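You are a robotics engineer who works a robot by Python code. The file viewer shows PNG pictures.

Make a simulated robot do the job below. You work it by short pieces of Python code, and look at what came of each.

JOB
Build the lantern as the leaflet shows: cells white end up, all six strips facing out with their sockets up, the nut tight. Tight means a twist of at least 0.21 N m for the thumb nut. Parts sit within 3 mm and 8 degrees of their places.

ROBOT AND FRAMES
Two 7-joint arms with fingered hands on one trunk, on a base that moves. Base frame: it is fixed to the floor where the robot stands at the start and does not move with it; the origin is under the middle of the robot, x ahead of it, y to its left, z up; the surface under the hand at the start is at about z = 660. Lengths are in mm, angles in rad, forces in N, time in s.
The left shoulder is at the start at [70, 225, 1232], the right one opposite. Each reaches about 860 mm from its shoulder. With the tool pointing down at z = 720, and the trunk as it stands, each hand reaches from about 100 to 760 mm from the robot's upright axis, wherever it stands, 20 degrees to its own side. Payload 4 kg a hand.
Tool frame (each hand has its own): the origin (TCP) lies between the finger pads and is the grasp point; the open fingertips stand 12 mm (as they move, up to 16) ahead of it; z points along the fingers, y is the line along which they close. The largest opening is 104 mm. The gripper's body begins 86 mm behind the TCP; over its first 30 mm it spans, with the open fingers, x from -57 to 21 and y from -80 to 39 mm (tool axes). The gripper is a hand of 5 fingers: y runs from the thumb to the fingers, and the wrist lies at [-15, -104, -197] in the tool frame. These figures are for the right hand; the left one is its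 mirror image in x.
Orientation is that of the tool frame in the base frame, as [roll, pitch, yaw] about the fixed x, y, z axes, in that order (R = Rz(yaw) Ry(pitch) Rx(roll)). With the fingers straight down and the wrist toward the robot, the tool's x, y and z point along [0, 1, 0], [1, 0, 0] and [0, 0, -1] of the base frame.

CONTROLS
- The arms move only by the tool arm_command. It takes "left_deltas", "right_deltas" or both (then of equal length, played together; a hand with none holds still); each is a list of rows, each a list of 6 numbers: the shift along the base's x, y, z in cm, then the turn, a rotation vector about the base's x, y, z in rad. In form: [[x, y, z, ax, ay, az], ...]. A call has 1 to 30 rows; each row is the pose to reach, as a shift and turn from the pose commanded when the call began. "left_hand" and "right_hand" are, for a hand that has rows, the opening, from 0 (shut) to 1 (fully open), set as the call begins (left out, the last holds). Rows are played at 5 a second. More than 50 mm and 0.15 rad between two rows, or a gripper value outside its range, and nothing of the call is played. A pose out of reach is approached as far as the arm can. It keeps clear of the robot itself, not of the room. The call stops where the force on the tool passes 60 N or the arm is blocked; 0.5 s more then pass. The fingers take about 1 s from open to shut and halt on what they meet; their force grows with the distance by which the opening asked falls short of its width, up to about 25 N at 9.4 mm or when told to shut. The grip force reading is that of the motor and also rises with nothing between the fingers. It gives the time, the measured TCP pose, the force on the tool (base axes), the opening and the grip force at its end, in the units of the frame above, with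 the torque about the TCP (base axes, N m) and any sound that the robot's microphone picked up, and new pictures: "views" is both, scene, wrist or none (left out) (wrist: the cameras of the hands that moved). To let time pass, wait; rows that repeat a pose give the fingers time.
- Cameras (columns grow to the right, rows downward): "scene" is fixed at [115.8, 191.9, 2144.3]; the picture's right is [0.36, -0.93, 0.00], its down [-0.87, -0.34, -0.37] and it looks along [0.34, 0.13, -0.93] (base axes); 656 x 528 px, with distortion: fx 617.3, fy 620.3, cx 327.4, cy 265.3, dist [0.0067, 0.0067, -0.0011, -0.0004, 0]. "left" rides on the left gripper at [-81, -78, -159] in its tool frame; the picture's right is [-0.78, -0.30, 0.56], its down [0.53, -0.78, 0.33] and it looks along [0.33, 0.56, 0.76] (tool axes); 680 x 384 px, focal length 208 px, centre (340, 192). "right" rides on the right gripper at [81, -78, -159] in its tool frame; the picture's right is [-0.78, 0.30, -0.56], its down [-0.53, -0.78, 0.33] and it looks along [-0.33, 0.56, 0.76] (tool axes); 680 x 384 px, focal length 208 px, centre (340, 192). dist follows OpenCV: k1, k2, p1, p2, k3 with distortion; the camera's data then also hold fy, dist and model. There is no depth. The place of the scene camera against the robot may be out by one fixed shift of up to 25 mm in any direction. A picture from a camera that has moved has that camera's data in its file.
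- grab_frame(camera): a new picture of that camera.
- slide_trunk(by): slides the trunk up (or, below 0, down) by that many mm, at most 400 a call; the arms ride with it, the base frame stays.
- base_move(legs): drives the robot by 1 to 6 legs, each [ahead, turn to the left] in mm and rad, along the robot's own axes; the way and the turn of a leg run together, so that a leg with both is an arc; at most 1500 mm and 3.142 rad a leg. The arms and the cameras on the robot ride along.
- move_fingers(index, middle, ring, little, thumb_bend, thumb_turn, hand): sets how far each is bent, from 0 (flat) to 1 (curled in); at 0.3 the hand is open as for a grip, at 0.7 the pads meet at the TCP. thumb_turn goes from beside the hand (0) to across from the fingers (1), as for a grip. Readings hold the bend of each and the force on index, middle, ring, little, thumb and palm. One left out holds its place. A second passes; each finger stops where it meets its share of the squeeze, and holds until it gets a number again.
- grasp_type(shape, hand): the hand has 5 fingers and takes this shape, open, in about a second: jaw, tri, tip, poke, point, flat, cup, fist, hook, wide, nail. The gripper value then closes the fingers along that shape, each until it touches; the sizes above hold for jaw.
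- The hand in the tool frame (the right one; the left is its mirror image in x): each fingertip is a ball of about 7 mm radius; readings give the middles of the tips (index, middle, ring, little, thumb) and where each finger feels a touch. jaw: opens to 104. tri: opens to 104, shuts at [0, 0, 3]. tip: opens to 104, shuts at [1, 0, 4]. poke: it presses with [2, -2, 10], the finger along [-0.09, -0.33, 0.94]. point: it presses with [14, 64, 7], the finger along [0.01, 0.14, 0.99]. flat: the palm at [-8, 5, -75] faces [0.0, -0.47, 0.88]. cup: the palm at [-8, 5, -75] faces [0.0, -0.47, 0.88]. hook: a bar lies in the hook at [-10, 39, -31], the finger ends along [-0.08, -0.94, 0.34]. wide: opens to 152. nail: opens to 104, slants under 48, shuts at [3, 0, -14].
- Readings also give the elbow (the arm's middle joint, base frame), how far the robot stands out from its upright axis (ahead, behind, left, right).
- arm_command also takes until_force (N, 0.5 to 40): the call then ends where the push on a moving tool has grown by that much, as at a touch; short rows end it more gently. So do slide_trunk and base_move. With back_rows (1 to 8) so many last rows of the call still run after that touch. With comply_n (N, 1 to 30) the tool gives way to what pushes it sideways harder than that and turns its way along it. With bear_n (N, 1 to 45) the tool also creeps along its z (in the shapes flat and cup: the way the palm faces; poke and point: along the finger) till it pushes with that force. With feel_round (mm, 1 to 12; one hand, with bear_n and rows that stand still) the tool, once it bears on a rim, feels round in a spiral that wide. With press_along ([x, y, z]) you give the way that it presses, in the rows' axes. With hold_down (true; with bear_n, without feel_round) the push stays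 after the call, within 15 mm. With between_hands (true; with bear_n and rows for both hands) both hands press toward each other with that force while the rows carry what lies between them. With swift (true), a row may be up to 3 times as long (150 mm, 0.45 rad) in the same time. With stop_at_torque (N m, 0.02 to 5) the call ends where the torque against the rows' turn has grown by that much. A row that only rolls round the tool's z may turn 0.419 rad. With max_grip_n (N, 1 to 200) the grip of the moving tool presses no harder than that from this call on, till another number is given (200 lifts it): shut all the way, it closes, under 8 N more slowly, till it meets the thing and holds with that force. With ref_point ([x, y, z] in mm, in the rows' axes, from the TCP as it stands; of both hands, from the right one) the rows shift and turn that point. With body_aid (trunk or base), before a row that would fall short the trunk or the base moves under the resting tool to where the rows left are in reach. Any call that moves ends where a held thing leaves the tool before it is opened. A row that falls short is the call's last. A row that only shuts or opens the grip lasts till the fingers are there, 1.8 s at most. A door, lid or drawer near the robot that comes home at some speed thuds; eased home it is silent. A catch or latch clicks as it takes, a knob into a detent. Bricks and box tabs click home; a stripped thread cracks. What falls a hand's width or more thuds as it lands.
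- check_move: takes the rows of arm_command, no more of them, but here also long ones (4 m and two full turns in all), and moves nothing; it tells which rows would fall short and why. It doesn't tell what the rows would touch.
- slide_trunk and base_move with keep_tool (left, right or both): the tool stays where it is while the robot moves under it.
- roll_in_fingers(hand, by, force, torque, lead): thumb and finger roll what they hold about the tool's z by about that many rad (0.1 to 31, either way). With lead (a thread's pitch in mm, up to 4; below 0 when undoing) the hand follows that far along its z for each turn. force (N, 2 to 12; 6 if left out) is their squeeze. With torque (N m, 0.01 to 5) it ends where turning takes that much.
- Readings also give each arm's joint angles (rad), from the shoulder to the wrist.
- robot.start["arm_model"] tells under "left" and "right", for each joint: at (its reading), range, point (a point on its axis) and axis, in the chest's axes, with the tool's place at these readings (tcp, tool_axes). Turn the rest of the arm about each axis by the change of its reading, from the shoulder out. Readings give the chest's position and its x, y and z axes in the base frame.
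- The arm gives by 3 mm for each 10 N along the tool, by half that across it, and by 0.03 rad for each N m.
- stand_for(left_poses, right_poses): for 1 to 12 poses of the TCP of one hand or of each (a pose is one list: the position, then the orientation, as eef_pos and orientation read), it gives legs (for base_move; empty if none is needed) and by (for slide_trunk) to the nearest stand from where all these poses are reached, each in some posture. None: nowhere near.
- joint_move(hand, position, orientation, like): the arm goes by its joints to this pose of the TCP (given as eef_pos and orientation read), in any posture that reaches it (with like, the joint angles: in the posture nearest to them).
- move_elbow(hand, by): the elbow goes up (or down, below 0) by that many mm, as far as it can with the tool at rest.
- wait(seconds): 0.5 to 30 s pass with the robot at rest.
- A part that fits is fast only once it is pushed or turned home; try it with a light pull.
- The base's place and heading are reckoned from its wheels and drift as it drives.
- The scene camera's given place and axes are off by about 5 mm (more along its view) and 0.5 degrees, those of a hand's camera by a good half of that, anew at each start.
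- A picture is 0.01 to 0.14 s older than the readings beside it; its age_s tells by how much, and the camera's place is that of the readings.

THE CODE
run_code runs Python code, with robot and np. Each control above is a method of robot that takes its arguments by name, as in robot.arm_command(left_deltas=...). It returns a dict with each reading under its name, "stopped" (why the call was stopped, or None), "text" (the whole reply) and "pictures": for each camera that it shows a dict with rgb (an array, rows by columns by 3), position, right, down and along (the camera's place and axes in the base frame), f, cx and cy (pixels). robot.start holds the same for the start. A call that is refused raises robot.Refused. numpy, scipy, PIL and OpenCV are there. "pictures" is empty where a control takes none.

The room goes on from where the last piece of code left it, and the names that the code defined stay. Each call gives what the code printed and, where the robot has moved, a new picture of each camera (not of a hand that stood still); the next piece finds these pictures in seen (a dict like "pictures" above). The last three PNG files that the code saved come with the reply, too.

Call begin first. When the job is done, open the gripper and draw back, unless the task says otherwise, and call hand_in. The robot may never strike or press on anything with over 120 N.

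Request:
begin()

```text
The code runs in /workdir/runs/start0.
clock: 0.0
left_eef_pos: [385.3, 484.3, 908.7]
left_orientation: [-3.142, 0.001, 1.57]
left_ft_force: [1.3, -0.7, -0.5]
left_wrist_torque: [0.02, 0.01, -0.01]
left_finger_gap: 103.8
left_finger_force: 0.1
left_shape: jaw
left_bend: [0.3, 0.3, 0.3, 0.3, 0.3, 0.97]
left_finger forces: [0.1, 0.0, 0.0, 0.0, 0.0, 0.0]
left_fingertips: [[-5.6, 58.9, 3.2], [10.9, 59.8, 3.9], [28.9, 60.1, -0.1], [42.8, 56.1, -18.7], [-0.6, -59.4, 1.3]]
left_joint angles: [-0.295, 0.613, 0.677, 2.046, 0.895, -1.419, -0.197]
left_elbow: [8.3, 423.3, 974.6]
right_eef_pos: [507.5, 35.9, 1012.9]
right_orientation: [-3.14, 0.0, 1.569]
right_ft_force: [0.1, 0.0, -0.6]
right_wrist_torque: [0.02, -0.04, -0.01]
right_finger_gap: 103.3
right_finger_force: 0.0
right_shape: jaw
right_bend: [0.3, 0.3, 0.3, 0.3, 0.3, 0.97]
right_finger forces: [0.0, 0.0, 0.1, 0.1, 0.1, 0.0]
right_fingertips: [[7.0, 57.6, 2.7], [-10.4, 59.1, 4.4], [-28.0, 59.0, -0.1], [-43.5, 57.1, -19.2], [-0.3, -58.8, 2.3]]
right_joint angles: [1.356, 0.244, -1.417, 1.861, -2.396, 1.703, -1.651]
right_elbow: [390.2, -286.8, 1168.2]
trunk travel left (down, up): [-727.0, 213.0]
robot x, y, heading: [-3.6, 2.9, 0.002]
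stands out: [584.0, 270.0, 547.0, 343.0]
chest position: [0.0, -0.9, 1232.5]
chest axes: [[1.0, 0.0, -0.0001], [0.0, 1.0, -0.0002], [0.0001, 0.0002, 1.0]]
at 0 s; pictures: scene, right, left
```

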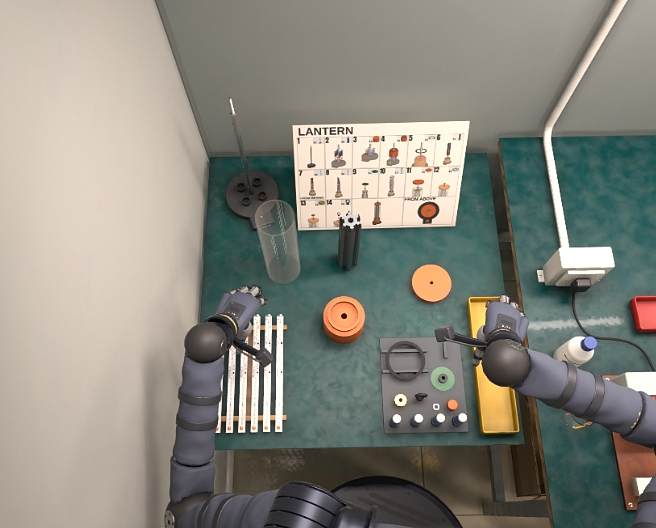

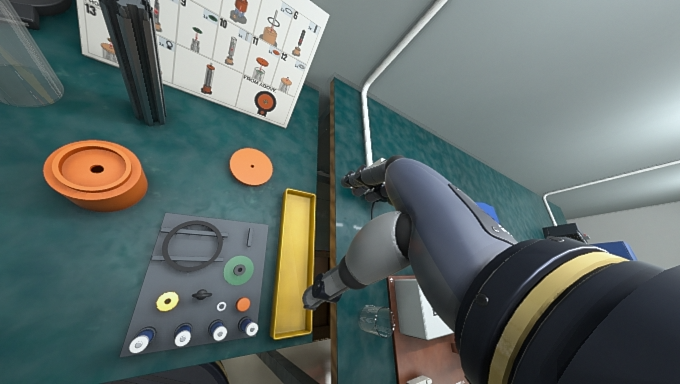

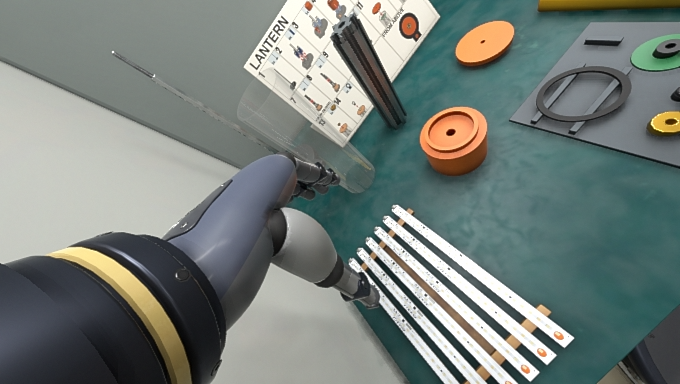

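```python
import numpy as np, cv2
from PIL import Image
print(robot.start.keys())
P=robot.start['pictures']
for k,v in P.items():
    print(k,{a:(b if a!='rgb' else b.shape) for a,b in v.items()})
def crop(img,x0,y0,x1,y1,s,name):
    im=Image.fromarray(img[y0:y1,x0:x1]).resize((int((x1-x0)*s),int((y1-y0)*s)),Image.LANCZOS)
    im.save(name)
crop(P['scene']['rgb'],285,110,480,240,6,'a.png')
crop(P['scene']['rgb'],190,80,540,460,3,'b.png')
print(robot.start['arm_model'])
```

```text
dict_keys(['stopped', 'text', 'clock', 'left_eef_pos', 'left_orientation', 'left_ft_force', 'left_wrist_torque', 'left_finger_gap', 'left_finger_force', 'left_shape', 'left_bend', 'left_finger forces', 'left_fingertips', 'left_joint angles', 'left_elbow', 'right_eef_pos', 'right_orientation', 'right_ft_force', 'right_wrist_torque', 'right_finger_gap', 'right_finger_force', 'right_shape', 'right_bend', 'right_finger forces', 'right_fingertips', 'right_joint angles', 'right_elbow', 'trunk travel left (down, up)', 'robot x, y, heading', 'stands out', 'chest position', 'chest axes', 'pictures', 'arm_model'])
scene {'position': array([ 115.8,  191.9, 2144.3]), 'right': array([ 0.3605, -0.9327,  0.    ]), 'down': array([-0.8683, -0.3356, -0.3653]), 'along': array([ 0.3407,  0.1317, -0.9309]), 'f': 617.3, 'cx': 327.4, 'cy': 265.3, 'fy': 620.3, 'dist': array([ 0.0067,  0.0067, -0.0011, -0.0004,  0.    ]), 'model': 'radial', 'age_s': 0.027, 'rgb': (528, 656, 3)}
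right {'position': array([ 429.7,  116.4, 1171.6]), 'right': array([ 0.2968, -0.7759,  0.5567]), 'down': array([-0.7772, -0.5351, -0.3314]), 'along': array([ 0.555 , -0.3343, -0.7618]), 'f': 207.7, 'cx': 340.0, 'cy': 192.0, 'age_s': 0.032, 'rgb': (384, 680, 3)}
left {'position': array([ 307.4,  405. , 1069.3]), 'right': array([-0.2972, -0.7761, -0.5562]), 'down': array([-0.775 ,  0.5362, -0.3342]), 'along': array([ 0.5577,  0.3318, -0.7608]), 'f': 207.7, 'cx': 340.0, 'cy': 192.0, 'age_s': 0.021, 'rgb': (384, 680, 3)}
{'left': {'at': [-0.29514, 0.61313, 0.67771, 2.0457, 0.8957, -1.41913, -0.19775], 'range': [[-1.15192, 2.96706], [-0.40143, 2.56563], [-2.56563, 2.56563], [0.03491, 2.51327], [-2.86234, 2.86234], [-2.00713, 2.00713], [-3.00197, 3.00197]], 'point': [[69.8, 154.8, 0.1], [69.8, 224.8, 0.1], [46.3, 281.8, -77.4], [8.4, 425.0, -255.7], [97.7, 459.0, -222.6], [280.0, 499.7, -124.9], [313.2, 499.6, -168.8]], 'axis': [[0.0, -1.0, -0.0002], [0.9568, 0.0, -0.2907], [0.2377, -0.5755, 0.7825], [0.4697, -0.637, -0.6112], [-0.8648, -0.1929, -0.4635], [0.1551, -0.9807, 0.1188], [-0.6027, 0.0014, 0.798]], 'slides': [False, False, False, False, False, False, False], 'tcp': [384.7, 484.4, -322.0], 'tool_axes': [[0.0018, 1.0, -0.0004], [1.0, -0.0018, 0.0011], [0.0011, -0.0004, -1.0]]}, 'right': {'at': [1.35595, 0.24504, -1.41756, 1.8607, -2.39581, 1.70274, -1.65126], 'range': [[-1.15192, 2.96706], [-0.40143, 2.56563], [-2.56563, 2.56563], [0.03491, 2.51327], [-2.86234, 2.86234], [-2.00713, 2.00713], [-3.00197, 3.00197]], 'point': [[69.8, -155.2, 0.0], [69.8, -225.2, 0.0], [163.7, -249.2, -20.4], [388.0, -286.1, -66.2], [406.1, -187.2, -54.4], [402.9, 21.1, -22.1], [436.0, 21.1, -66.0]], 'axis': [[0.0, -1.0, -0.0002], [-0.213, 0.0002, -0.9771], [0.9479, -0.2425, -0.2067], [0.1743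, -0.1482, 0.9735], [-0.0153, 0.9881, 0.1532], [-0.7961, 0.0806, -0.5997], [0.6017, 0.0, -0.7987]], 'slides': [False, False, False, False, False, False, False], 'tcp': [507.3, 36.1, -219.4], 'tool_axes': [[0.0002, 1.0, 0.0001], [1.0, -0.0002, -0.0002], [-0.0002, 0.0001, -1.0]]}}
at 0 s; pictures: a.png, b.png
```

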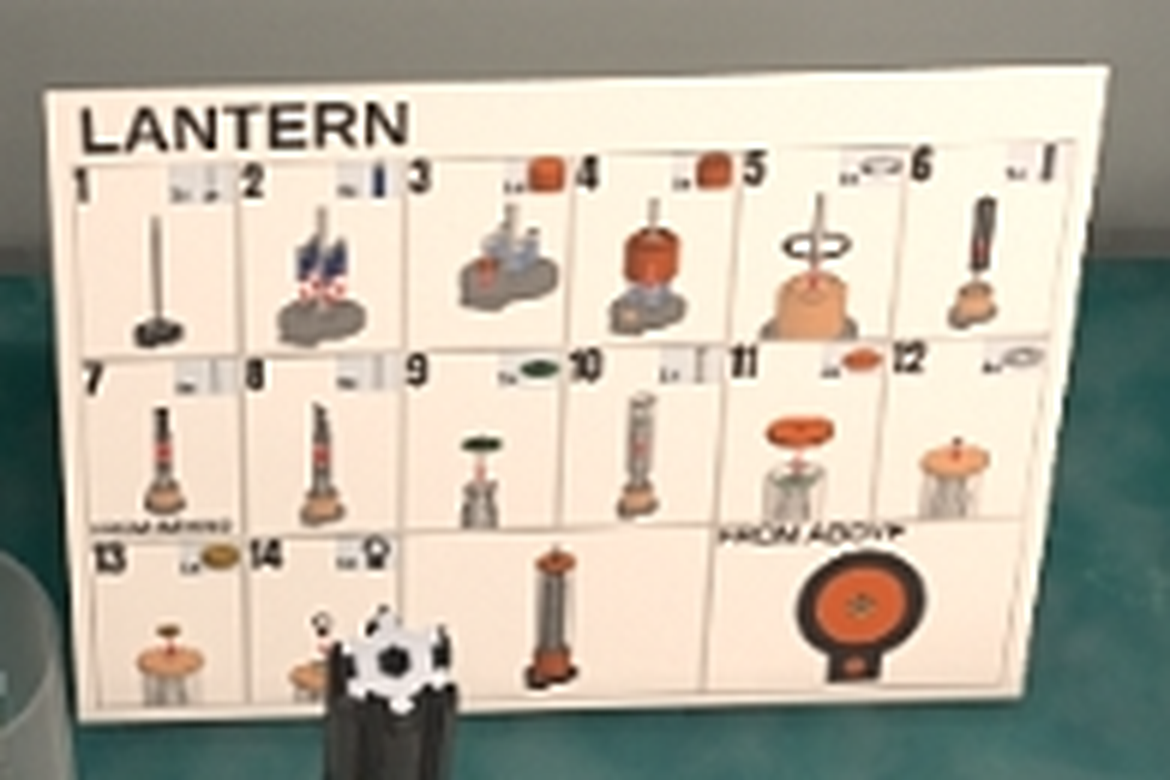

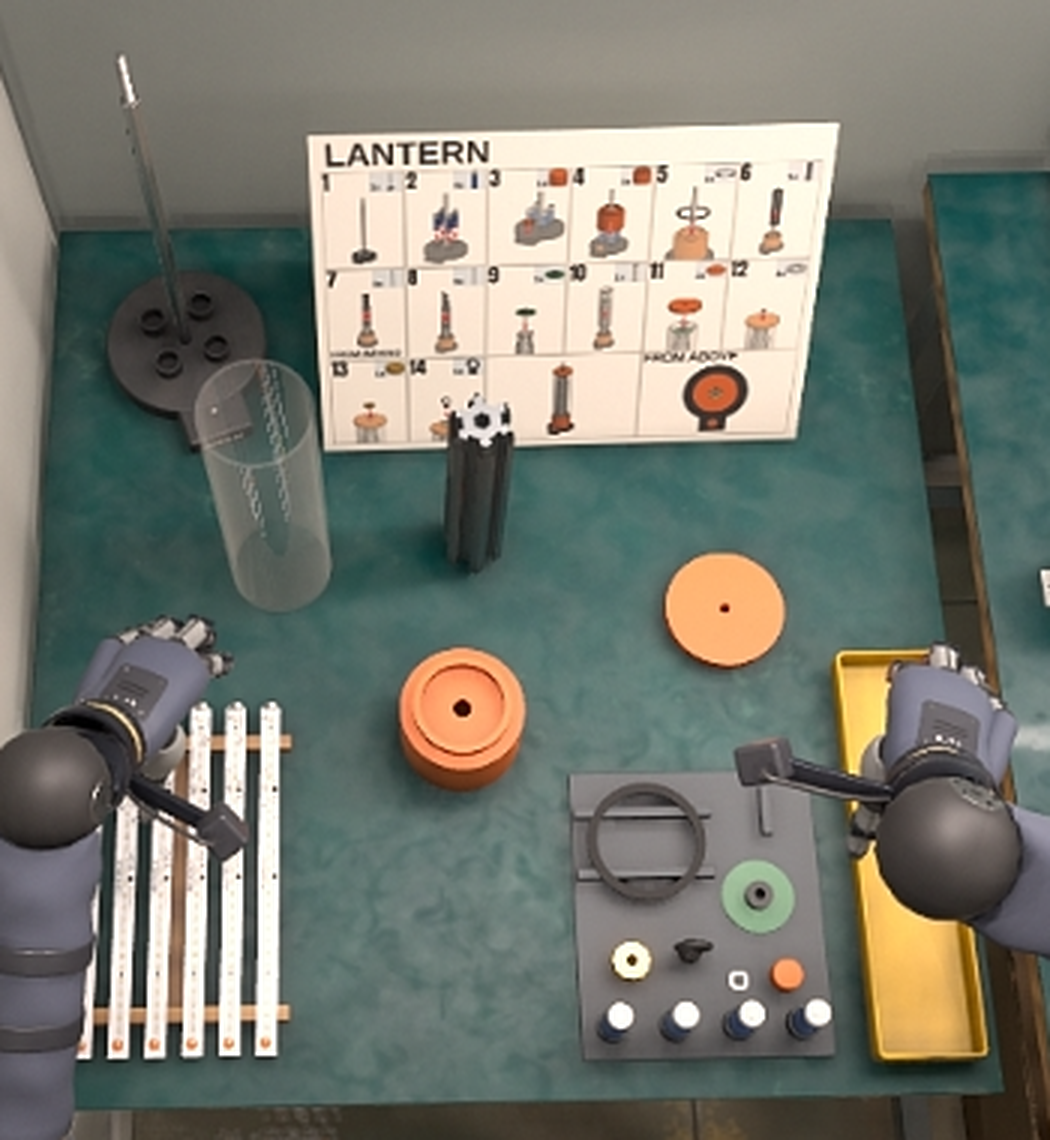

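```python
from scipy.spatial.transform import Rotation as Rot
np.set_printoptions(precision=1,suppress=True,linewidth=150)
def ray(c,u,v):
    if 'dist' in c:
        K=np.array([[c['f'],0,c['cx']],[0,c.get('fy',c['f']),c['cy']],[0,0,1.]])
        p=cv2.undistortPoints(np.array([[[u,v]]],float),K,np.array(c['dist']))[0,0]
    else: p=[(u-c['cx'])/c['f'],(v-c['cy'])/c['f']]
    d=np.array(c['along'])+p[0]*np.array(c['right'])+p[1]*np.array(c['down'])
    return np.array(c['position'],float),d/np.linalg.norm(d)
def bp(c,u,v,z=660):
    o,d=ray(c,u,v); return o+d*(z-o[2])/d[2]
def proj(c,X):
    X=np.atleast_2d(np.array(X,float))-c['position']
    x=X@c['right'];y=X@c['down'];z=X@c['along']
    a=x/z;b=y/z
    if 'dist' in c:
        k1,k2,p1,p2,k3=c['dist'];r2=a*a+b*b;k=1+k1*r2+k2*r2*r2+k3*r2**3
        a,b=a*k+2*p1*a*b+p2*(r2+2*a*a), b*k+p1*(r2+2*b*b)+2*p2*a*b
    return np.squeeze(np.stack([c['cx']+c['f']*a,c['cy']+c.get('fy',c['f'])*b],1))
def tri(obs):
    A=np.zeros((3,3));B=np.zeros(3)
    for c,u,v in obs:
        o,d=ray(c,u,v);M=np.eye(3)-np.outer(d,d);A+=M;B+=M@o
    X=np.linalg.solve(A,B)
    return X,[np.round(proj(c,X)-[u,v],1) for c,u,v in obs]
S0=P['scene']
pts={'base':(251,194,675),'tube bottom':(283,267,660),'core bottom':(348,263,660),'housing':(344,316,720),'cap':(431,283,665),'ring':(405,360,665),'green':(443,378,665),'nut':(400,400,665),'eye':(421,397,670),'washer':(436,407,662),'button':(452,405,670),'cell1':(396,419,710),'cell4':(462,418,710),'strip6 far':(280,315,668),'strip6 near':(279,432,668),'leaf BL':(298,230,660),'leaf BR':(455,226,660),'table FL':(215,450,660),'table FR':(524,443,660),'table BL':(210,157,660),'table BR':(487,153,660)}
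for k,(u,v,z) in pts.items(): print(k,bp(S0,u,v,z))
R0=P['right'];L0=P['left']
print(tri([(S0,344,316),(R0,97,169),(L0,451,132)]))
print(tri([(S0,431.5,282.7),(R0,252,166),(L0,482,42)]))
print(tri([(S0,231,99),(L0,112,52)]))
print(tri([(S0,350,220),(L0,345,19)]))
```

```text
base [770.1 664.  675. ]
tube bottom [613.4 507.  660. ]
core bottom [684.2 354.5 660. ]
housing [530.  309.3 720. ]
cap [707.3 137.8 665. ]
ring [495.7 136.7 665. ]
green [487.2  37.6 665. ]
nut [400.6 117.3 665. ]
eye [424.2  73.4 670. ]
washer [416.4  32.4 662. ]
button [432.8  -0.5 670. ]
cell1 [348.2 114.4 710. ]
cell4 [404.5 -24.9 710. ]
strip6 far [490.1 463.2 668. ]
strip6 near [229.2 356.3 668. ]
leaf BL [724.  510.3 660. ]
leaf BR [884.5 126.8 660. ]
table FL [139.4 479.5 660. ]
table FR [ 412.1 -182.8  660. ]
table BL [840.8 820.7 660. ]
table BR [1129.7  108.5  660. ]
(array([526. , 316.1, 730.4]), [array([-3.2, -0.7]), array([3.6, 0.2]), array([ 3.2, -1.6])])
(array([706.4, 144.3, 673. ]), [array([-2.6, -1.3]), array([2. , 0.3]), array([ 2.4, -0.3])])
(array([ 764.2,  662.4, 1092.9]), [array([-4.1,  0.4]), array([ 3.2, -4.3])])
(array([685.2, 360.5, 912. ]), [array([-0.9, -0.6]), array([ 1.4, -0.8])])
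at 0 s; pictures: none, as the robot has not moved
```

```python
TH=np.radians(22.4)
A_=np.array([np.cos(TH),np.sin(TH),0]);L_=np.array([-np.sin(TH),np.cos(TH),0]);Z_=np.array([0,0,1.])
RB=np.stack([A_,L_,Z_],1)  # bench->base
def toB(p): return np.array(p,float)@RB
def frB(*p):
    p=p[0] if len(p)==1 else p
    return np.array(p,float)@RB.T
for k,(u,v,z) in pts.items(): print(k,toB(bp(S0,u,v,z)))
for uv in [(201,320),(205,240),(522,440),(545,520),(500,138),(650,133),(300,449)]: print(uv,toB(bp(S0,*uv)))
for nm,o in {'leafTL':[(S0,293,126),(L0,244,68)],'leafTR':[(S0,470,121),(R0,329,14),(L0,440,16)],'leafBR':[(S0,455,226),(R0,286,128)],'rodtop':[(S0,231,99),(L0,112,52)]}.items():
    X,e=tri(o);print(nm,toB(X),e)
AM=robot.start['arm_model']
def fk(hand,q,chest=None,full=False):
    m=AM[hand];R=np.eye(3);t=np.zeros(3);pts_=[];axs=[]
    for i in range(7):
        p=R@np.array(m['point'][i])+t;a=R@np.array(m['axis'][i]);a/=np.linalg.norm(a)
        pts_.append(p);axs.append(a)
        Ri=Rot.from_rotvec(a*(q[i]-m['at'][i])).as_matrix()
        R=Ri@R;t=Ri@(t-p)+p
    tcp=R@np.array(m['tcp'])+t;Rt=R@np.array(m['tool_axes']).T
    if chest is not None:
        cp,cR=chest;tcp=cR@tcp+cp;Rt=cR@Rt;pts_=[cR@p+cp for p in pts_];axs=[cR@a for a in axs]
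    return (tcp,Rt,np.array(pts_),np.array(axs)) if full else (tcp,Rt)
last=robot.start
def chest(): return np.array(last['chest position']),np.array(last['chest axes']).T
for h in ['left','right']:
    t,R,p,a=fk(h,last[h+'_joint angles'],chest(),True);print(t,toB(p))
r=robot.check_move(right_deltas=[[0,0,0,0,0,0],[30,10,0,0,0,0]]);print(r)
```

```text
base [965.  320.4 675. ]
tube bottom [760.3 235.  660. ]
core bottom [767.6  67.  660. ]
housing [607.9  84.  720. ]
cap [ 706.5 -142.1  665. ]
ring [510.4 -62.6 665. ]
green [ 464.8 -150.9  665. ]
nut [415.  -44.2 665. ]
eye [420.1 -93.8 670. ]
washer [ 397.3 -128.7  662. ]
button [ 399.9 -165.4  670. ]
cell1 [365.6 -26.9 710. ]
cell4 [ 364.5 -177.2  710. ]
strip6 far [629.6 241.4 668. ]
strip6 near [347.7 242.1 668. ]
leaf BL [863.8 195.9 660. ]
leaf BR [ 866.1 -219.8  660. ]
table FL [311.6 390.2 660. ]
table FR [ 311.3 -326.   660. ]
table BL [1090.1  438.4  660. ]
table BR [1085.8 -330.2  660. ]
(201, 320) [623.4 439.  660. ]
(205, 240) [840.4 439.9 660. ]
(522, 440) [ 318.1 -322.3  660. ]
(545, 520) [ 146.5 -349.6  660. ]
(500, 138) [1133.2 -372.2  660. ]
(650, 133) [1139.1 -794.7  660. ]
(300, 449) [309.4 193.8 660. ]
leafTL [1007.7  202.9  925.1] [array([-3.4, -0.5]), array([ 2.4, -2.6])]
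leafTR [ 954.3 -201.1  842.7] [array([-11.7,  39.8]), array([-18.2,  45.1]), array([-50.9, -72.6])]
leafBR [ 861.1 -212.2  671.9] [array([-1.9, -0.1]), array([1.6, 0.6])]
rodtop [ 958.9  321.2 1092.9] [array([-4.1,  0.4]), array([ 3.2, -4.3])]
[384.8 483.3 910.3] [[ 123.2  115.7 1232.6]
 [ 149.9  180.4 1232.5]
 [ 149.8  242.  1155. ]
 [ 169.4  388.8  976.7]
 [ 264.9  386.2 1009.7]
 [ 448.9  354.2 1107.4]
 [ 479.6  341.5 1063.5]]
[ 507.    35.7 1013.4] [[   5.  -170.9 1232.5]
 [ -21.6 -235.6 1232.5]
 [  56.1 -293.5 1212.1]
 [ 249.5 -412.9 1166.3]
 [ 303.9 -328.3 1178.2]
 [ 380.  -134.4 1210.6]
 [ 410.7 -147.  1166.7]]
{'stopped': None, 'text': 'right hand would fall short: row 2 (row 2: the arm is stretched; short by 87.0 mm and 0.0 rad; no clear posture reaches the last pose from here; it does with the base 200.0 mm ahead and 0.0 to the left; with body_aid the robot looks for a place from which the rows are in reach)\nright fingertips at the last pose, as now bent (base frame): [[865.0, 142.0, 1009.0], [866.0, 125.0, 1008.0], [866.0, 108.0, 1012.0], [864.0, 93.0, 1031.0], [748.0, 136.0, 1010.0]]', 'right hand would fall short': 'row 2 (row 2: the arm is stretched; short by 87.0 mm and 0.0 rad; no clear posture reaches the last pose from here; it does with the base 200.0 mm ahead and 0.0 to the left; with body_aid the robot looks for a place from which the rows are in reach)', 'right fingertips at the last pose, as now bent (base frame)': [[865.0, 142.0, 1009.0], [866.0, 125.0, 1008.0], [866.0, 108.0, 1012.0], [864.0, 93.0, 1031.0], [748.0, 136.0, 1010.0]], 'pictures': {}}
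at 0 s; pictures: scene
```

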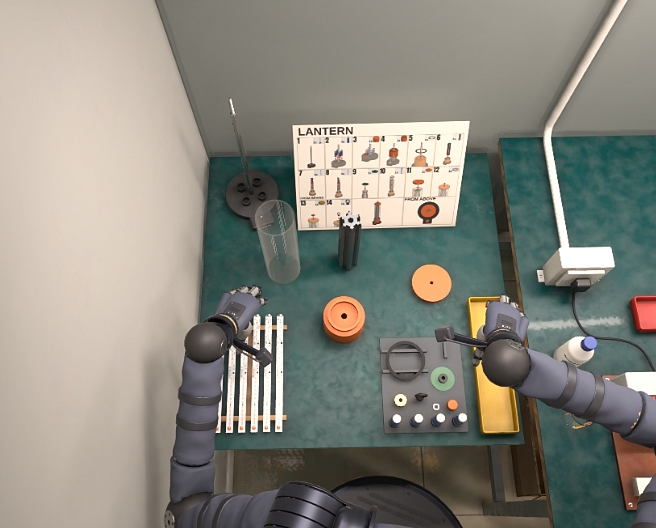

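```python
from scipy.optimize import least_squares
import time
def upd(r):
    global last
    d=dict(last);d.update({k:v for k,v in r.items() if k!='pictures'});last=d
    return r
def pose(h):
    return np.array(last[h+'_eef_pos'],float),Rot.from_euler('xyz',last[h+'_orientation']).as_matrix()
def poseB(h):
    p,R=pose(h);return toB(p),RB.T@R
def mkR(z,y=None,x=None):
    z=np.array(z,float);z/=np.linalg.norm(z)
    if y is not None:
        y=np.array(y,float);y-=z*(y@z);y/=np.linalg.norm(y);x=np.cross(y,z)
    else:
        x=np.array(x,float);x-=z*(x@z);x/=np.linalg.norm(x);y=np.cross(z,x)
    return np.stack([x,y,z],1)
def Rz(d): return Rot.from_euler('z',d,degrees=True).as_matrix()
def Ry(d): return Rot.from_euler('y',d,degrees=True).as_matrix()
def Rx(d): return Rot.from_euler('x',d,degrees=True).as_matrix()
DOWN=mkR([0,0,-1],[1,0,0])
def st(h=None):
    for k in ([h] if h else ['left','right']):
        p,R=poseB(k)
        print(k,'B',p,'z',np.round(R[:,2],3).tolist(),'y',np.round(R[:,1],3).tolist(),'F',toB(last[k+'_ft_force']),'T',np.round(toB(last[k+'_wrist_torque']),2).tolist(),'gap',last[k+'_finger_gap'],'gf',last[k+'_finger_force'],'ff',last[k+'_finger forces'],'elb',toB(last[k+'_elbow']),'q',np.round(last[k+'_joint angles'],2).tolist())
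def rows_to(h,pB,RBt=None,step=40,astep=0.12,n=None):
    p0,R0=pose(h)
    p1=frB(pB) if pB is not None else p0
    R1=RB@RBt if RBt is not None else R0
    rv=Rot.from_matrix(R1@R0.T).as_rotvec();d=p1-p0
    if n is None: n=int(max(1,np.ceil(np.linalg.norm(d)/step),np.ceil(np.linalg.norm(rv)/astep)))
    return [list(np.r_[d/10,rv]*(i+1)/n) for i in range(n)]
def cmd(h,rows,grip=None,quiet=False,**kw):
    a={h+'_deltas':[[float(x) for x in r] for r in rows]}
    if grip is not None:a[h+'_hand']=float(grip)
    r=upd(robot.arm_command(**a,**kw))
    if r['stopped'] and not quiet: print('STOPPED:',r['stopped'])
    return r
def go(h,pB=None,RBt=None,step=40,astep=0.12,grip=None,**kw):
    rows=rows_to(h,pB,RBt,step,astep)
    while len(rows)>30:
        r=cmd(h,rows[:30],grip,**kw)
        if r['stopped']: return r
        rows=rows_to(h,pB,RBt,step,astep)
    return cmd(h,rows,grip,**kw)
def rel(h,dB=(0,0,0),rvB=(0,0,0),step=40,astep=0.12,grip=None,hold=0,**kw):
    d=frB(dB);rv=frB(rvB)
    n=int(max(1,np.ceil(np.linalg.norm(d)/step),np.ceil(np.linalg.norm(rv)/astep)))
    rows=[list(np.r_[d/10,rv]*(i+1)/n) for i in range(n)]
    return cmd(h,rows+[rows[-1]]*hold,grip,**kw)
def chk(h,pB,RBt=None):
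    rows=rows_to(h,pB,RBt,step=60,astep=0.25)[:30]
    r=robot.check_move(**{h+'_deltas':[[float(x) for x in r] for r in rows]});print(r['text'].split('\n')[0])
def ik(h,pB,RBt,q0=None,ch=None,elb=None,w=0.02,margin=0.08):
    ch=ch or chest();q0=np.array(last[h+'_joint angles'] if q0 is None else q0,float)
    p1=frB(pB);R1=RB@RBt;rg=np.array(AM[h]['range']);lo=rg[:,0]+margin;hi=rg[:,1]-margin
    def f(q):
        t,R,P_,_=fk(h,q,ch,True)
        e=np.r_[(t-p1),200*Rot.from_matrix(R@R1.T).as_rotvec(),0.3*(q-q0)]
        if elb is not None: e=np.r_[e,w*(toB(P_[3])-elb)]
        return e
    s=least_squares(f,np.clip(q0,lo+1e-3,hi-1e-3),bounds=(lo,hi),max_nfev=60)
    t,R,P_,_=fk(h,s.x,ch,True)
    return s.x,np.linalg.norm(s.fun[:6]),toB(P_[3]),toB(P_[5])
def grab(c):
    r=robot.grab_frame(camera=c);return r['pictures'][c]
def bpB(c,u,v,z=660): return toB(bp(c,u,v,z))
def projB(c,X): return proj(c,frB(np.array(X,float)))
def triB(o):
    X,e=tri(o);return toB(X),e
crop(S0['rgb'],140,0,300,528,2.2,'a.png')
crop(S0['rgb'],200,420,656,528,3,'b.png')
for z in [0,200,300,400]: print(z,bpB(S0,385,477,z),np.linalg.norm(bpB(S0,385,477,z)[:2]))
st()
```

```text
0 [272.4 -58.4   0. ] 278.5939398505493
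200 [263.8 -40.5 200. ] 266.8986401805368
300 [259.5 -31.6 300. ] 261.41959783218033
400 [255.2 -22.6 400. ] 256.207551011574
left B [540.8 300.9 908.7] z [-0.0, -0.001, -1.0] y [0.924, -0.382, 0.0] F [ 0.9 -1.1 -0.5] T [0.02, 0.0, -0.01] gap 103.8 gf 0.1 ff [0.1, 0.0, 0.0, 0.0, 0.0, 0.0] elb [169.  388.2 974.6] q [-0.3, 0.61, 0.68, 2.05, 0.9, -1.42, -0.2]
right B [ 482.9 -160.2 1012.9] z [-0.001, 0.001, -1.0] y [0.924, -0.383, -0.002] F [ 0.1 -0.  -0.6] T [0.0, -0.04, -0.01] gap 103.3 gf 0.0 ff [0.0, 0.0, 0.1, 0.1, 0.1, 0.0] elb [ 251.5 -413.9 1168.2] q [1.36, 0.24, -1.42, 1.86, -2.4, 1.7, -1.65]
at 0 s; pictures: a.png, b.png
```

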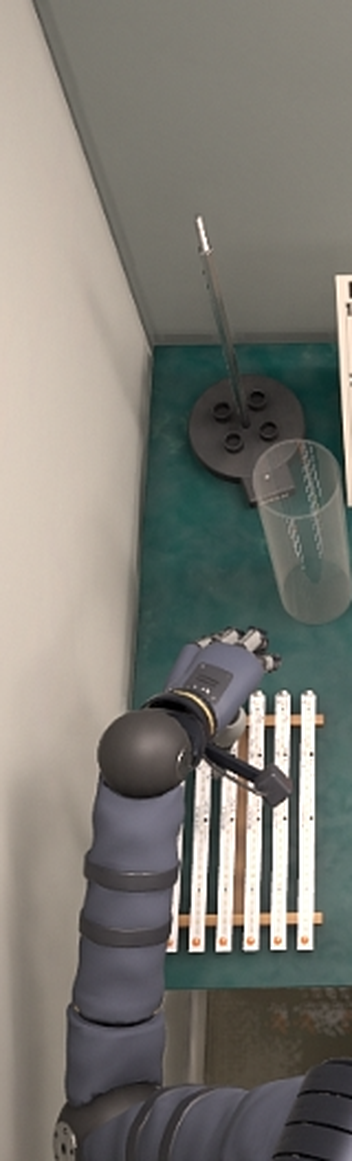

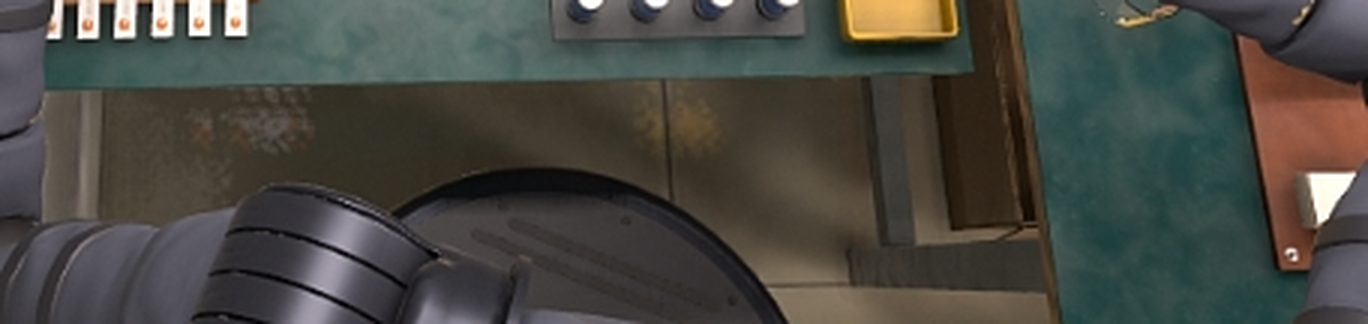

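```python
print(bpB(S0,231,465,0),bpB(S0,485,505,0))
for e in [(200,300,920),(200,330,930)]:
    print(ik('left',*poseB('left'),elb=np.array(e),w=0.1))
r=upd(robot.move_elbow(hand='left',by=-40));print(r['text'][:300]);st('left')
chk('right',[260,-170,900],DOWN)
print(ik('right',[260,-170,900],DOWN))
```

```text
[321.3 449.4   0. ] [ 180.  -377.2    0. ]
(array([-0. ,  0.4,  0.8,  2. ,  0.7, -1.7, -0.5]), np.float64(0.048968873623725415), array([201.6, 298.2, 928. ]), array([ 449.9,  354.9, 1105.8]))
(array([-0.1,  0.4,  0.8,  2. ,  0.8, -1.6, -0.4]), np.float64(0.1272299687810272), array([191.2, 323.3, 937.3]), array([ 450.1,  355. , 1106. ]))
clock: 0.8
left_eef_pos: [385.8, 484.0, 908.4]
left_orientation: [3.137, 0.002, 1.569]
left_ft_force: [-0.4, -0.1, -0.3]
left_wrist_torque: [0.05, -0.02, 0.01]
left_finger_gap: 103.8
left_finger_force: 0.1
left_shape: jaw
left_bend: [0.3, 0.3, 0.3, 0.3, 0.3, 0.97]
left_finger forces: [0.1, 0.0, 0.0,
left B [541.1 300.5 908.4] z [0.003, -0.004, -1.0] y [0.924, -0.383, 0.005] F [-0.4  0.1 -0.3] T [0.04, -0.04, 0.01] gap 103.8 gf 0.1 ff [0.1, 0.0, 0.0, 0.0, 0.0, 0.1] elb [187.3 335.8 941. ] q [-0.13, 0.45, 0.74, 2.05, 0.78, -1.59, -0.35]
right hand would fall short: row 5 (row 5: joint 4, 5 at its end (1 is at the shoulder); short by 18.0 mm and 0.035 rad; the last pose is in reach with the trunk moved by 50.0 mm; with body_aid the robot looks for a place from which the rows are in reach)
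(array([ 1.8,  0.2, -2.4,  2.4, -2.6,  1.2, -0.9]), np.float64(27.818582047702332), array([ 261.3, -395.3, 1296.1]), array([ 188.2, -173.2, 1091.5]))
at 1 s; pictures: scene
```

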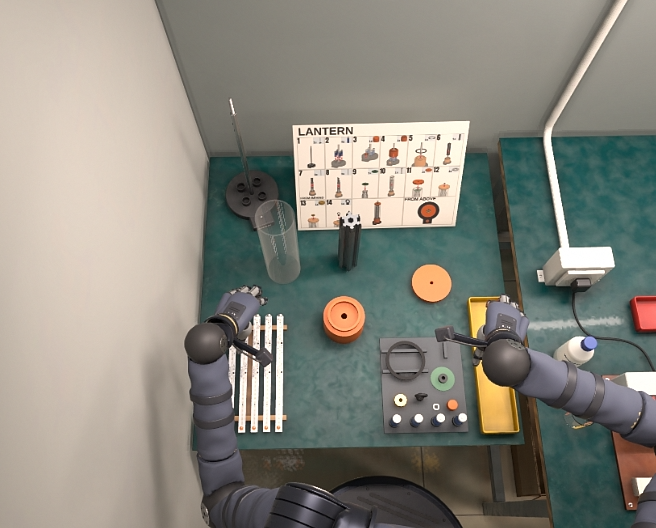

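```python
LOG=[]
def snap(h,name=None,s=2):
    r=robot.grab_frame(camera=h);c=r['pictures'][h]
    if h!='scene':
        c['pose']=pose(h);c['hand']=h;LOG.append(c)
    c['id']=len(LOG)-1
    if name: Image.fromarray(c['rgb']).resize((int(c['rgb'].shape[1]*s),int(c['rgb'].shape[0]*s)),Image.LANCZOS).save(name)
    return c
c=snap('right');print(robot.grab_frame(camera='right').keys())
chk('right',[380,-200,830],Rz(10)@DOWN)
print(ik('right',[380,-200,830],Rz(10)@DOWN))
go('right',[380,-200,830],Rz(10)@DOWN);st('right')
c=snap('right','a.png');print(toB(c['position']))
```

```text
dict_keys(['stopped', 'text', 'taken', 'pictures'])
every row is in reach
(array([ 1.1,  0.6, -1.8,  2.1, -2.7,  1. , -2. ]), np.float64(0.0007337659543194152), array([ 134.6, -497.2, 1102.2]), array([ 279.8, -232.9, 1027.3]))
right B [ 377.6 -198.8  828.3] z [0.001, 0.003, -1.0] y [0.984, 0.177, 0.002] F [-0.4  0.1  0.2] T [-0.03, -0.02, 0.0] gap 103.7 gf 0.0 ff [0.1, 0.1, 0.1, 0.0, 0.0, 0.0] elb [ 130.8 -496.7 1096.3] q [1.09, 0.65, -1.75, 2.07, -2.75, 1.03, -1.97]
[ 287.5 -135.5  988.4]
at 3 s; pictures: scene, right, a.png
```

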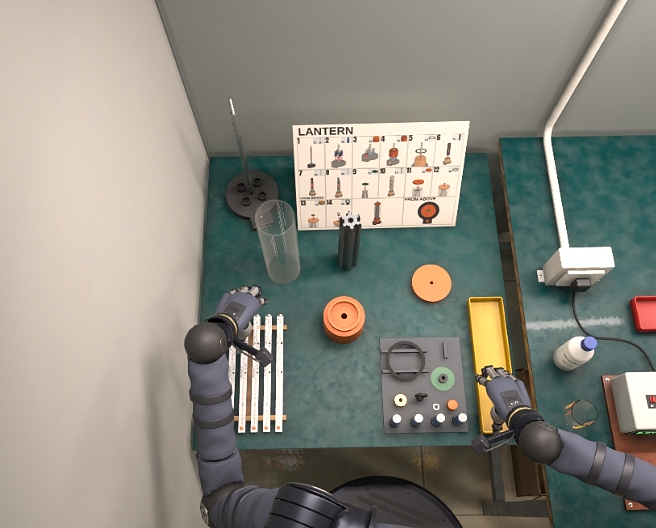

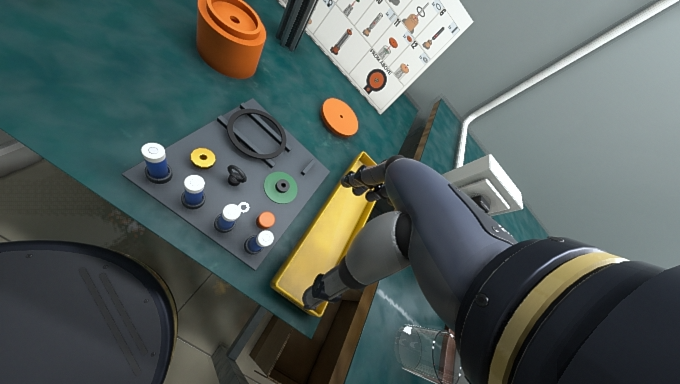

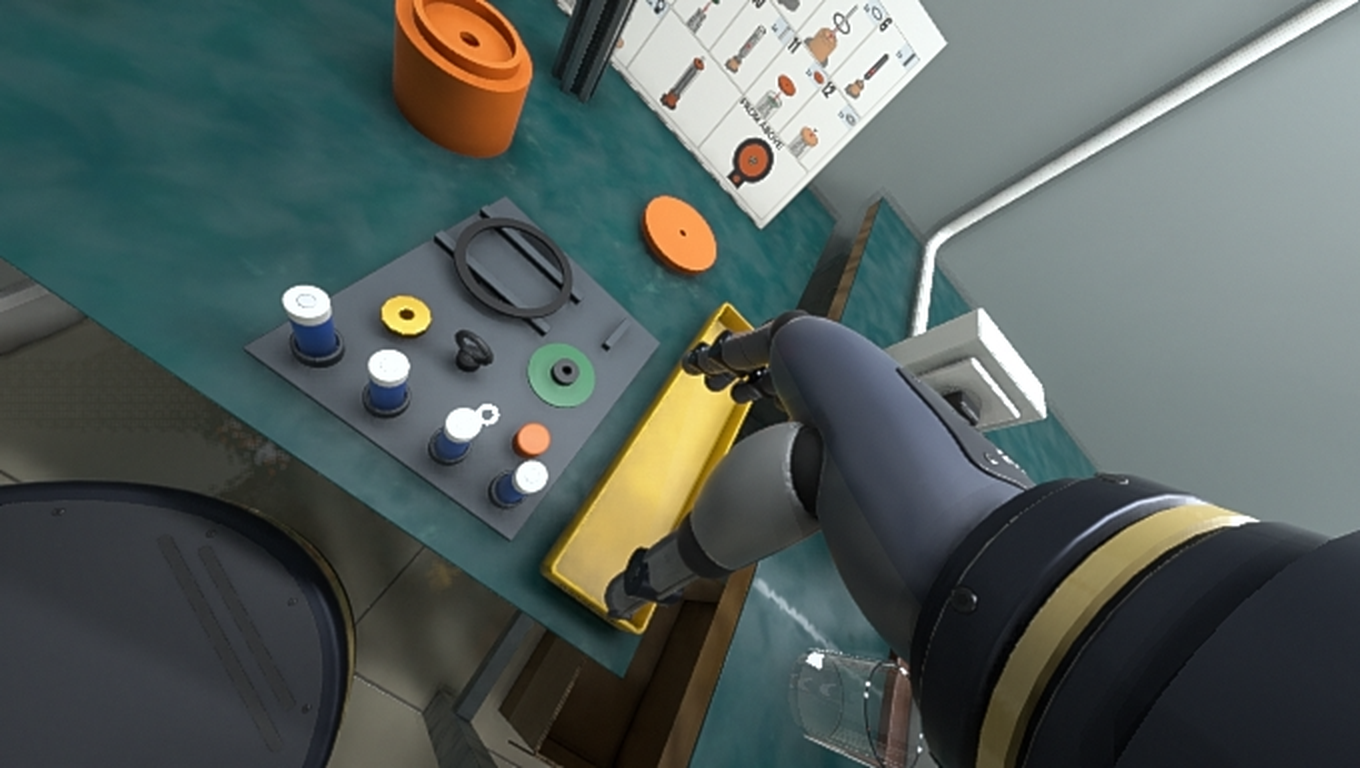

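```python
r=upd(robot.wait(seconds=0.5));st('right')
for p,yaw in [([270,-180,790],0),([270,-180,790],20),([270,-150,790],-10)]:
    chk('right',p,Rz(yaw)@DOWN);print(ik('right',p,Rz(yaw)@DOWN))
```

```text
right B [ 377.8 -198.6  828.3] z [0.002, 0.0, -1.0] y [0.984, 0.176, 0.002] F [0.  0.3 0.5] T [-0.01, 0.04, -0.02] gap 103.7 gf 0.1 ff [0.1, 0.0, 0.0, 0.1, 0.0, 0.0] elb [ 134.6 -498.4 1096.7] q [1.09, 0.65, -1.75, 2.07, -2.75, 1.04, -1.96]
right hand would fall short: row 1, 2 (row 1: joint 5 at its end (1 is at the shoulder); short by 25.0 mm and 0.035 rad; another posture of the arm reaches the last pose; with body_aid the robot looks for a place from which the rows are in reach)
(array([ 1.5,  0.2, -2.5,  2.2, -2.8,  1.3, -0.9]), np.float64(27.69012651748678), array([ 263.6, -399.9, 1200.6]), array([ 191.4, -171. , 1003.3]))
right hand would fall short: row 2 (row 2: joint 5 at its end (1 is at the shoulder); short by 52.0 mm and 0.07 rad; another posture of the arm reaches the last pose; with body_aid the robot looks for a place from which the rows are in reach)
(array([ 0. ,  0.6, -0.8,  2.2, -2.8,  1.1, -2.9]), np.float64(14.942061135404145), array([ -76. , -408.2,  955.3]), array([ 187.8, -247.4,  988.9]))
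right hand would fall short: row 1, 2, 3 (row 1: joint 5 at its end (1 is at the shoulder); short by 8.0 mm and 0.017 rad; another posture of the arm reaches the last pose; with body_aid the robot looks for a place from which the rows are in reach)
(array([ 1.5,  0. , -2.5,  2.2, -2.8,  1.4, -0.7]), np.float64(8.05912643127532), array([ 278.5, -363.3, 1178. ]), array([ 171.4, -138.8,  991.9]))
at 3 s; pictures: scene
```

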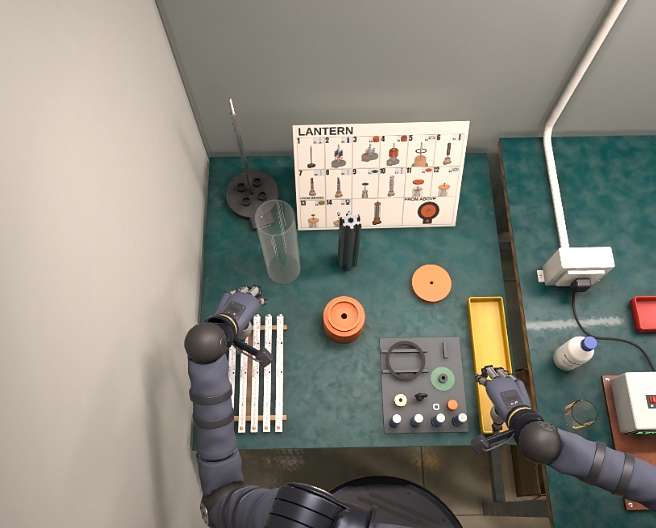

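```python
np.set_printoptions(precision=2)
ql=last['left_joint angles']
print(fk('left',ql),fk('right',ql))
def iks(h,pB,RBt,n=40,ch=None,seed=0,show=True,wall=385):
    rng=np.random.default_rng(seed);rg=np.array(AM[h]['range']);out=[]
    for i in range(n):
        q0=rg[:,0]+(rg[:,1]-rg[:,0])*rng.uniform(.15,.85,7)
        q,e,el,w=ik(h,pB,RBt,q0,ch)
        if e<1.5 and el[1]<wall:
            m=np.min(np.minimum(q-rg[:,0],rg[:,1]-q));out.append((m,q,el,w))
    out.sort(key=lambda t:-t[0])
    if show:
        for m,q,el,w in out[:8]:print(round(m,2),q,el.round(),w.round())
    return out
o=iks('right',[380,-200,830],DOWN)
q=np.array(last['right_joint angles']);
for q6 in [1.0,0.5,0]:
    q2=q.copy();q2[5]=q6;t,R=fk('right',q2,chest());print(toB(t),RB.T@R[:,2])
```

```text
(array([ 384.3 ,  484.81, -321.86]), array([[ 0.,  1.,  0.],
       [ 1., -0.,  0.],
       [ 0.,  0., -1.]])) (array([ 384.27, -485.02, -322.18]), array([[-0.,  1., -0.],
       [ 1.,  0., -0.],
       [-0., -0., -1.]]))
0.44 [ 0.94  0.61 -1.6   2.07  0.32 -1.22  1.24] [ 122. -483. 1066.] [ 276. -215. 1027.]
0.44 [ 0.92  0.61 -1.58  2.07  0.32 -1.23  1.22] [ 120. -482. 1062.] [ 276. -215. 1027.]
0.44 [ 0.86  0.61 -1.51  2.07  0.31 -1.25  1.17] [ 111. -477. 1050.] [ 276. -215. 1027.]
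0.44 [ 0.83  0.61 -1.48  2.07  0.3  -1.25  1.15] [ 107. -475. 1044.] [ 276. -215. 1027.]
0.44 [ 0.73  0.6  -1.36  2.07  0.28 -1.28  1.05] [  92. -465. 1023.] [ 276. -215. 1027.]
0.44 [ 0.67  0.58 -1.29  2.07  0.27 -1.29  1.  ] [  83. -458. 1011.] [ 276. -215. 1027.]
0.44 [ 0.55  0.55 -1.16  2.07  0.24 -1.32  0.88] [  66. -441.  988.] [ 276. -215. 1027.]
0.44 [ 0.32  0.42 -0.89  2.07  0.16 -1.37  0.63] [  32. -390.  944.] [ 276. -215. 1027.]
[ 378.79 -192.36  831.62] [ 0.01  0.03 -1.  ]
[375.09 -95.01 880.65] [ 0.07  0.43 -0.9 ]
[339.97 -29.18 960.19] [-0.    0.75 -0.66]
at 3 s; pictures: none, as the robot has not moved
```

```python
def jm(h,q):
    t,R=fk(h,q,chest())
    r=upd(robot.joint_move(hand=h,position=[float(x) for x in t],orientation=[float(x) for x in Rot.from_matrix(R).as_euler('xyz')],like=[float(x) for x in q]))
    if r['stopped']:print('STOPPED',r['stopped'])
    return r
def jpath(h,q1,q0=None,n=8):
    q0=np.array(last[h+'_joint angles'] if q0 is None else q0)
    for s in np.linspace(0,1,n):
        t,R,P_,_=fk(h,q0+(np.array(q1)-q0)*s,chest(),True);print(toB(t).round(),toB(P_[3]).round(),toB(P_[5]).round())
q=np.array(last['right_joint angles']);qa=q.copy();qa[5]=0.3
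qb=qa.copy();qb[4]+=np.pi;qb[5]=-0.5;qb[6]+=np.pi
jpath('right',qa,n=3);jpath('right',qb,qa)
jm('right',qa);st('right');jm('right',qb);st('right')
```

```text
[ 378. -200.  830.] [ 132. -498. 1101.] [ 277. -233. 1027.]
[ 380. -125.  860.] [ 132. -498. 1101.] [ 277. -233. 1027.]
[364. -64. 910.] [ 132. -498. 1101.] [ 277. -233. 1027.]
[364. -64. 910.] [ 132. -498. 1101.] [ 277. -233. 1027.]
[340. -32. 953.] [ 132. -498. 1101.] [ 277. -233. 1027.]
[ 356.  -26. 1001.] [ 132. -498. 1101.] [ 277. -233. 1027.]
[ 396.  -44. 1021.] [ 132. -498. 1101.] [ 277. -233. 1027.]
[ 431.  -73. 1001.] [ 132. -498. 1101.] [ 277. -233. 1027.]
[439. -96. 955.] [ 132. -498. 1101.] [ 277. -233. 1027.]
[ 415. -103.  909.] [ 132. -498. 1101.] [ 277. -233. 1027.]
[375. -95. 881.] [ 132. -498. 1101.] [ 277. -233. 1027.]
right B [364.57 -62.55 909.8 ] z [0.054, 0.571, -0.819] y [0.817, 0.446, 0.365] F [-0.41 -0.48  0.5 ] T [0.0, 0.0, 0.02] gap 103.7 gf 0.1 ff [0.1, 0.1, 0.1, 0.1, 0.1, 0.1] elb [ 128.44 -500.83 1096.2 ] q [1.06, 0.65, -1.72, 2.07, -2.7, 0.31, -2.03]
right B [376.51 -93.43 880.4 ] z [0.067, 0.43, -0.9] y [0.88, 0.4, 0.257] F [0.84 0.2  0.2 ] T [-0.01, -0.02, -0.03] gap 103.7 gf 0.0 ff [0.0, 0.0, 0.0, 0.0, 0.0, 0.1] elb [ 125.  -497.9 1089. ] q [1.04, 0.66, -1.7, 2.07, 0.44, -0.52, 1.11]
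at 9 s; pictures: scene, right
```

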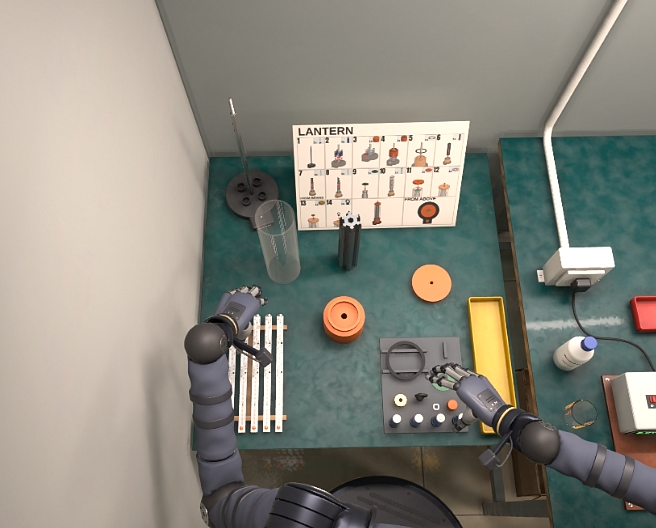

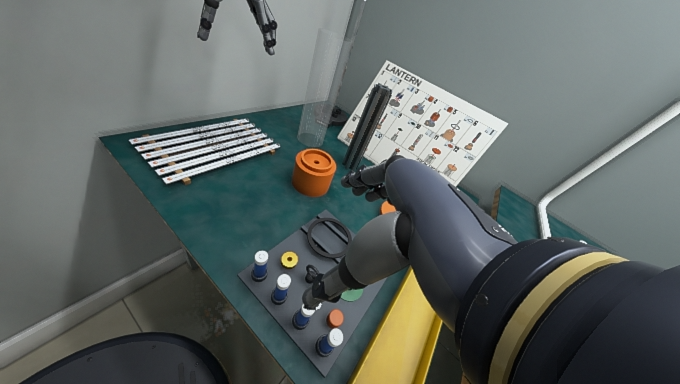

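```python
c=snap('right');print(bpB(c,192,268,0))
Rt=Ry(-15)@Rz(10)@DOWN
chk('right',[300,-170,790],Rt);print(ik('right',[300,-170,790],Rt))
```

```text
[375.63 411.85   0.  ]
every row is in reach
(array([ 0.64,  0.74, -1.73,  2.2 , -0.37, -1.09,  1.33]), np.float64(0.0010219350545131365), array([  38.6 , -484.36, 1021.22]), array([ 152.14, -202.91,  954.65]))
at 9 s; pictures: scene
```

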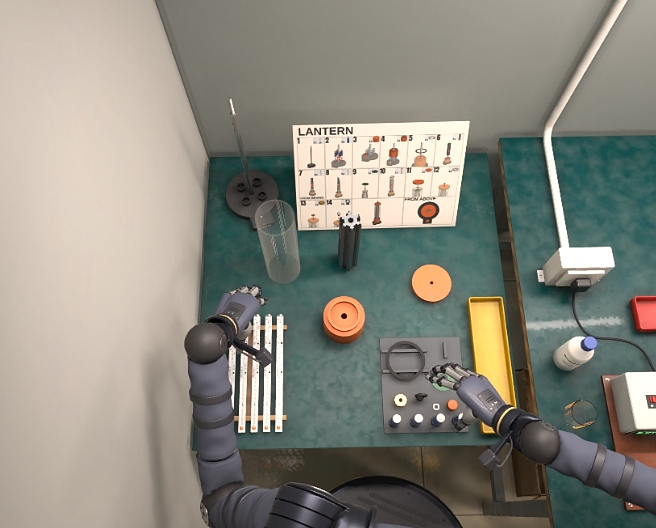

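```python
go('right',[300,-170,800],Rt);st('right')
c=snap('right','a.png');print(toB(c['position']))
```

```text
right B [ 298.21 -171.59  802.5 ] z [0.263, -0.0, -0.965] y [0.95, 0.178, 0.258] F [0.04 0.63 0.3 ] T [0.0, 0.01, -0.01] gap 103.7 gf 0.1 ff [0.0, 0.1, 0.1, 0.0, 0.1, 0.0] elb [  24.29 -485.06 1020.6 ] q [0.58, 0.76, -1.66, 2.23, -0.35, -1.09, 1.27]
[ 167.97 -105.25  931.9 ]
at 10 s; pictures: scene, right, a.png
```

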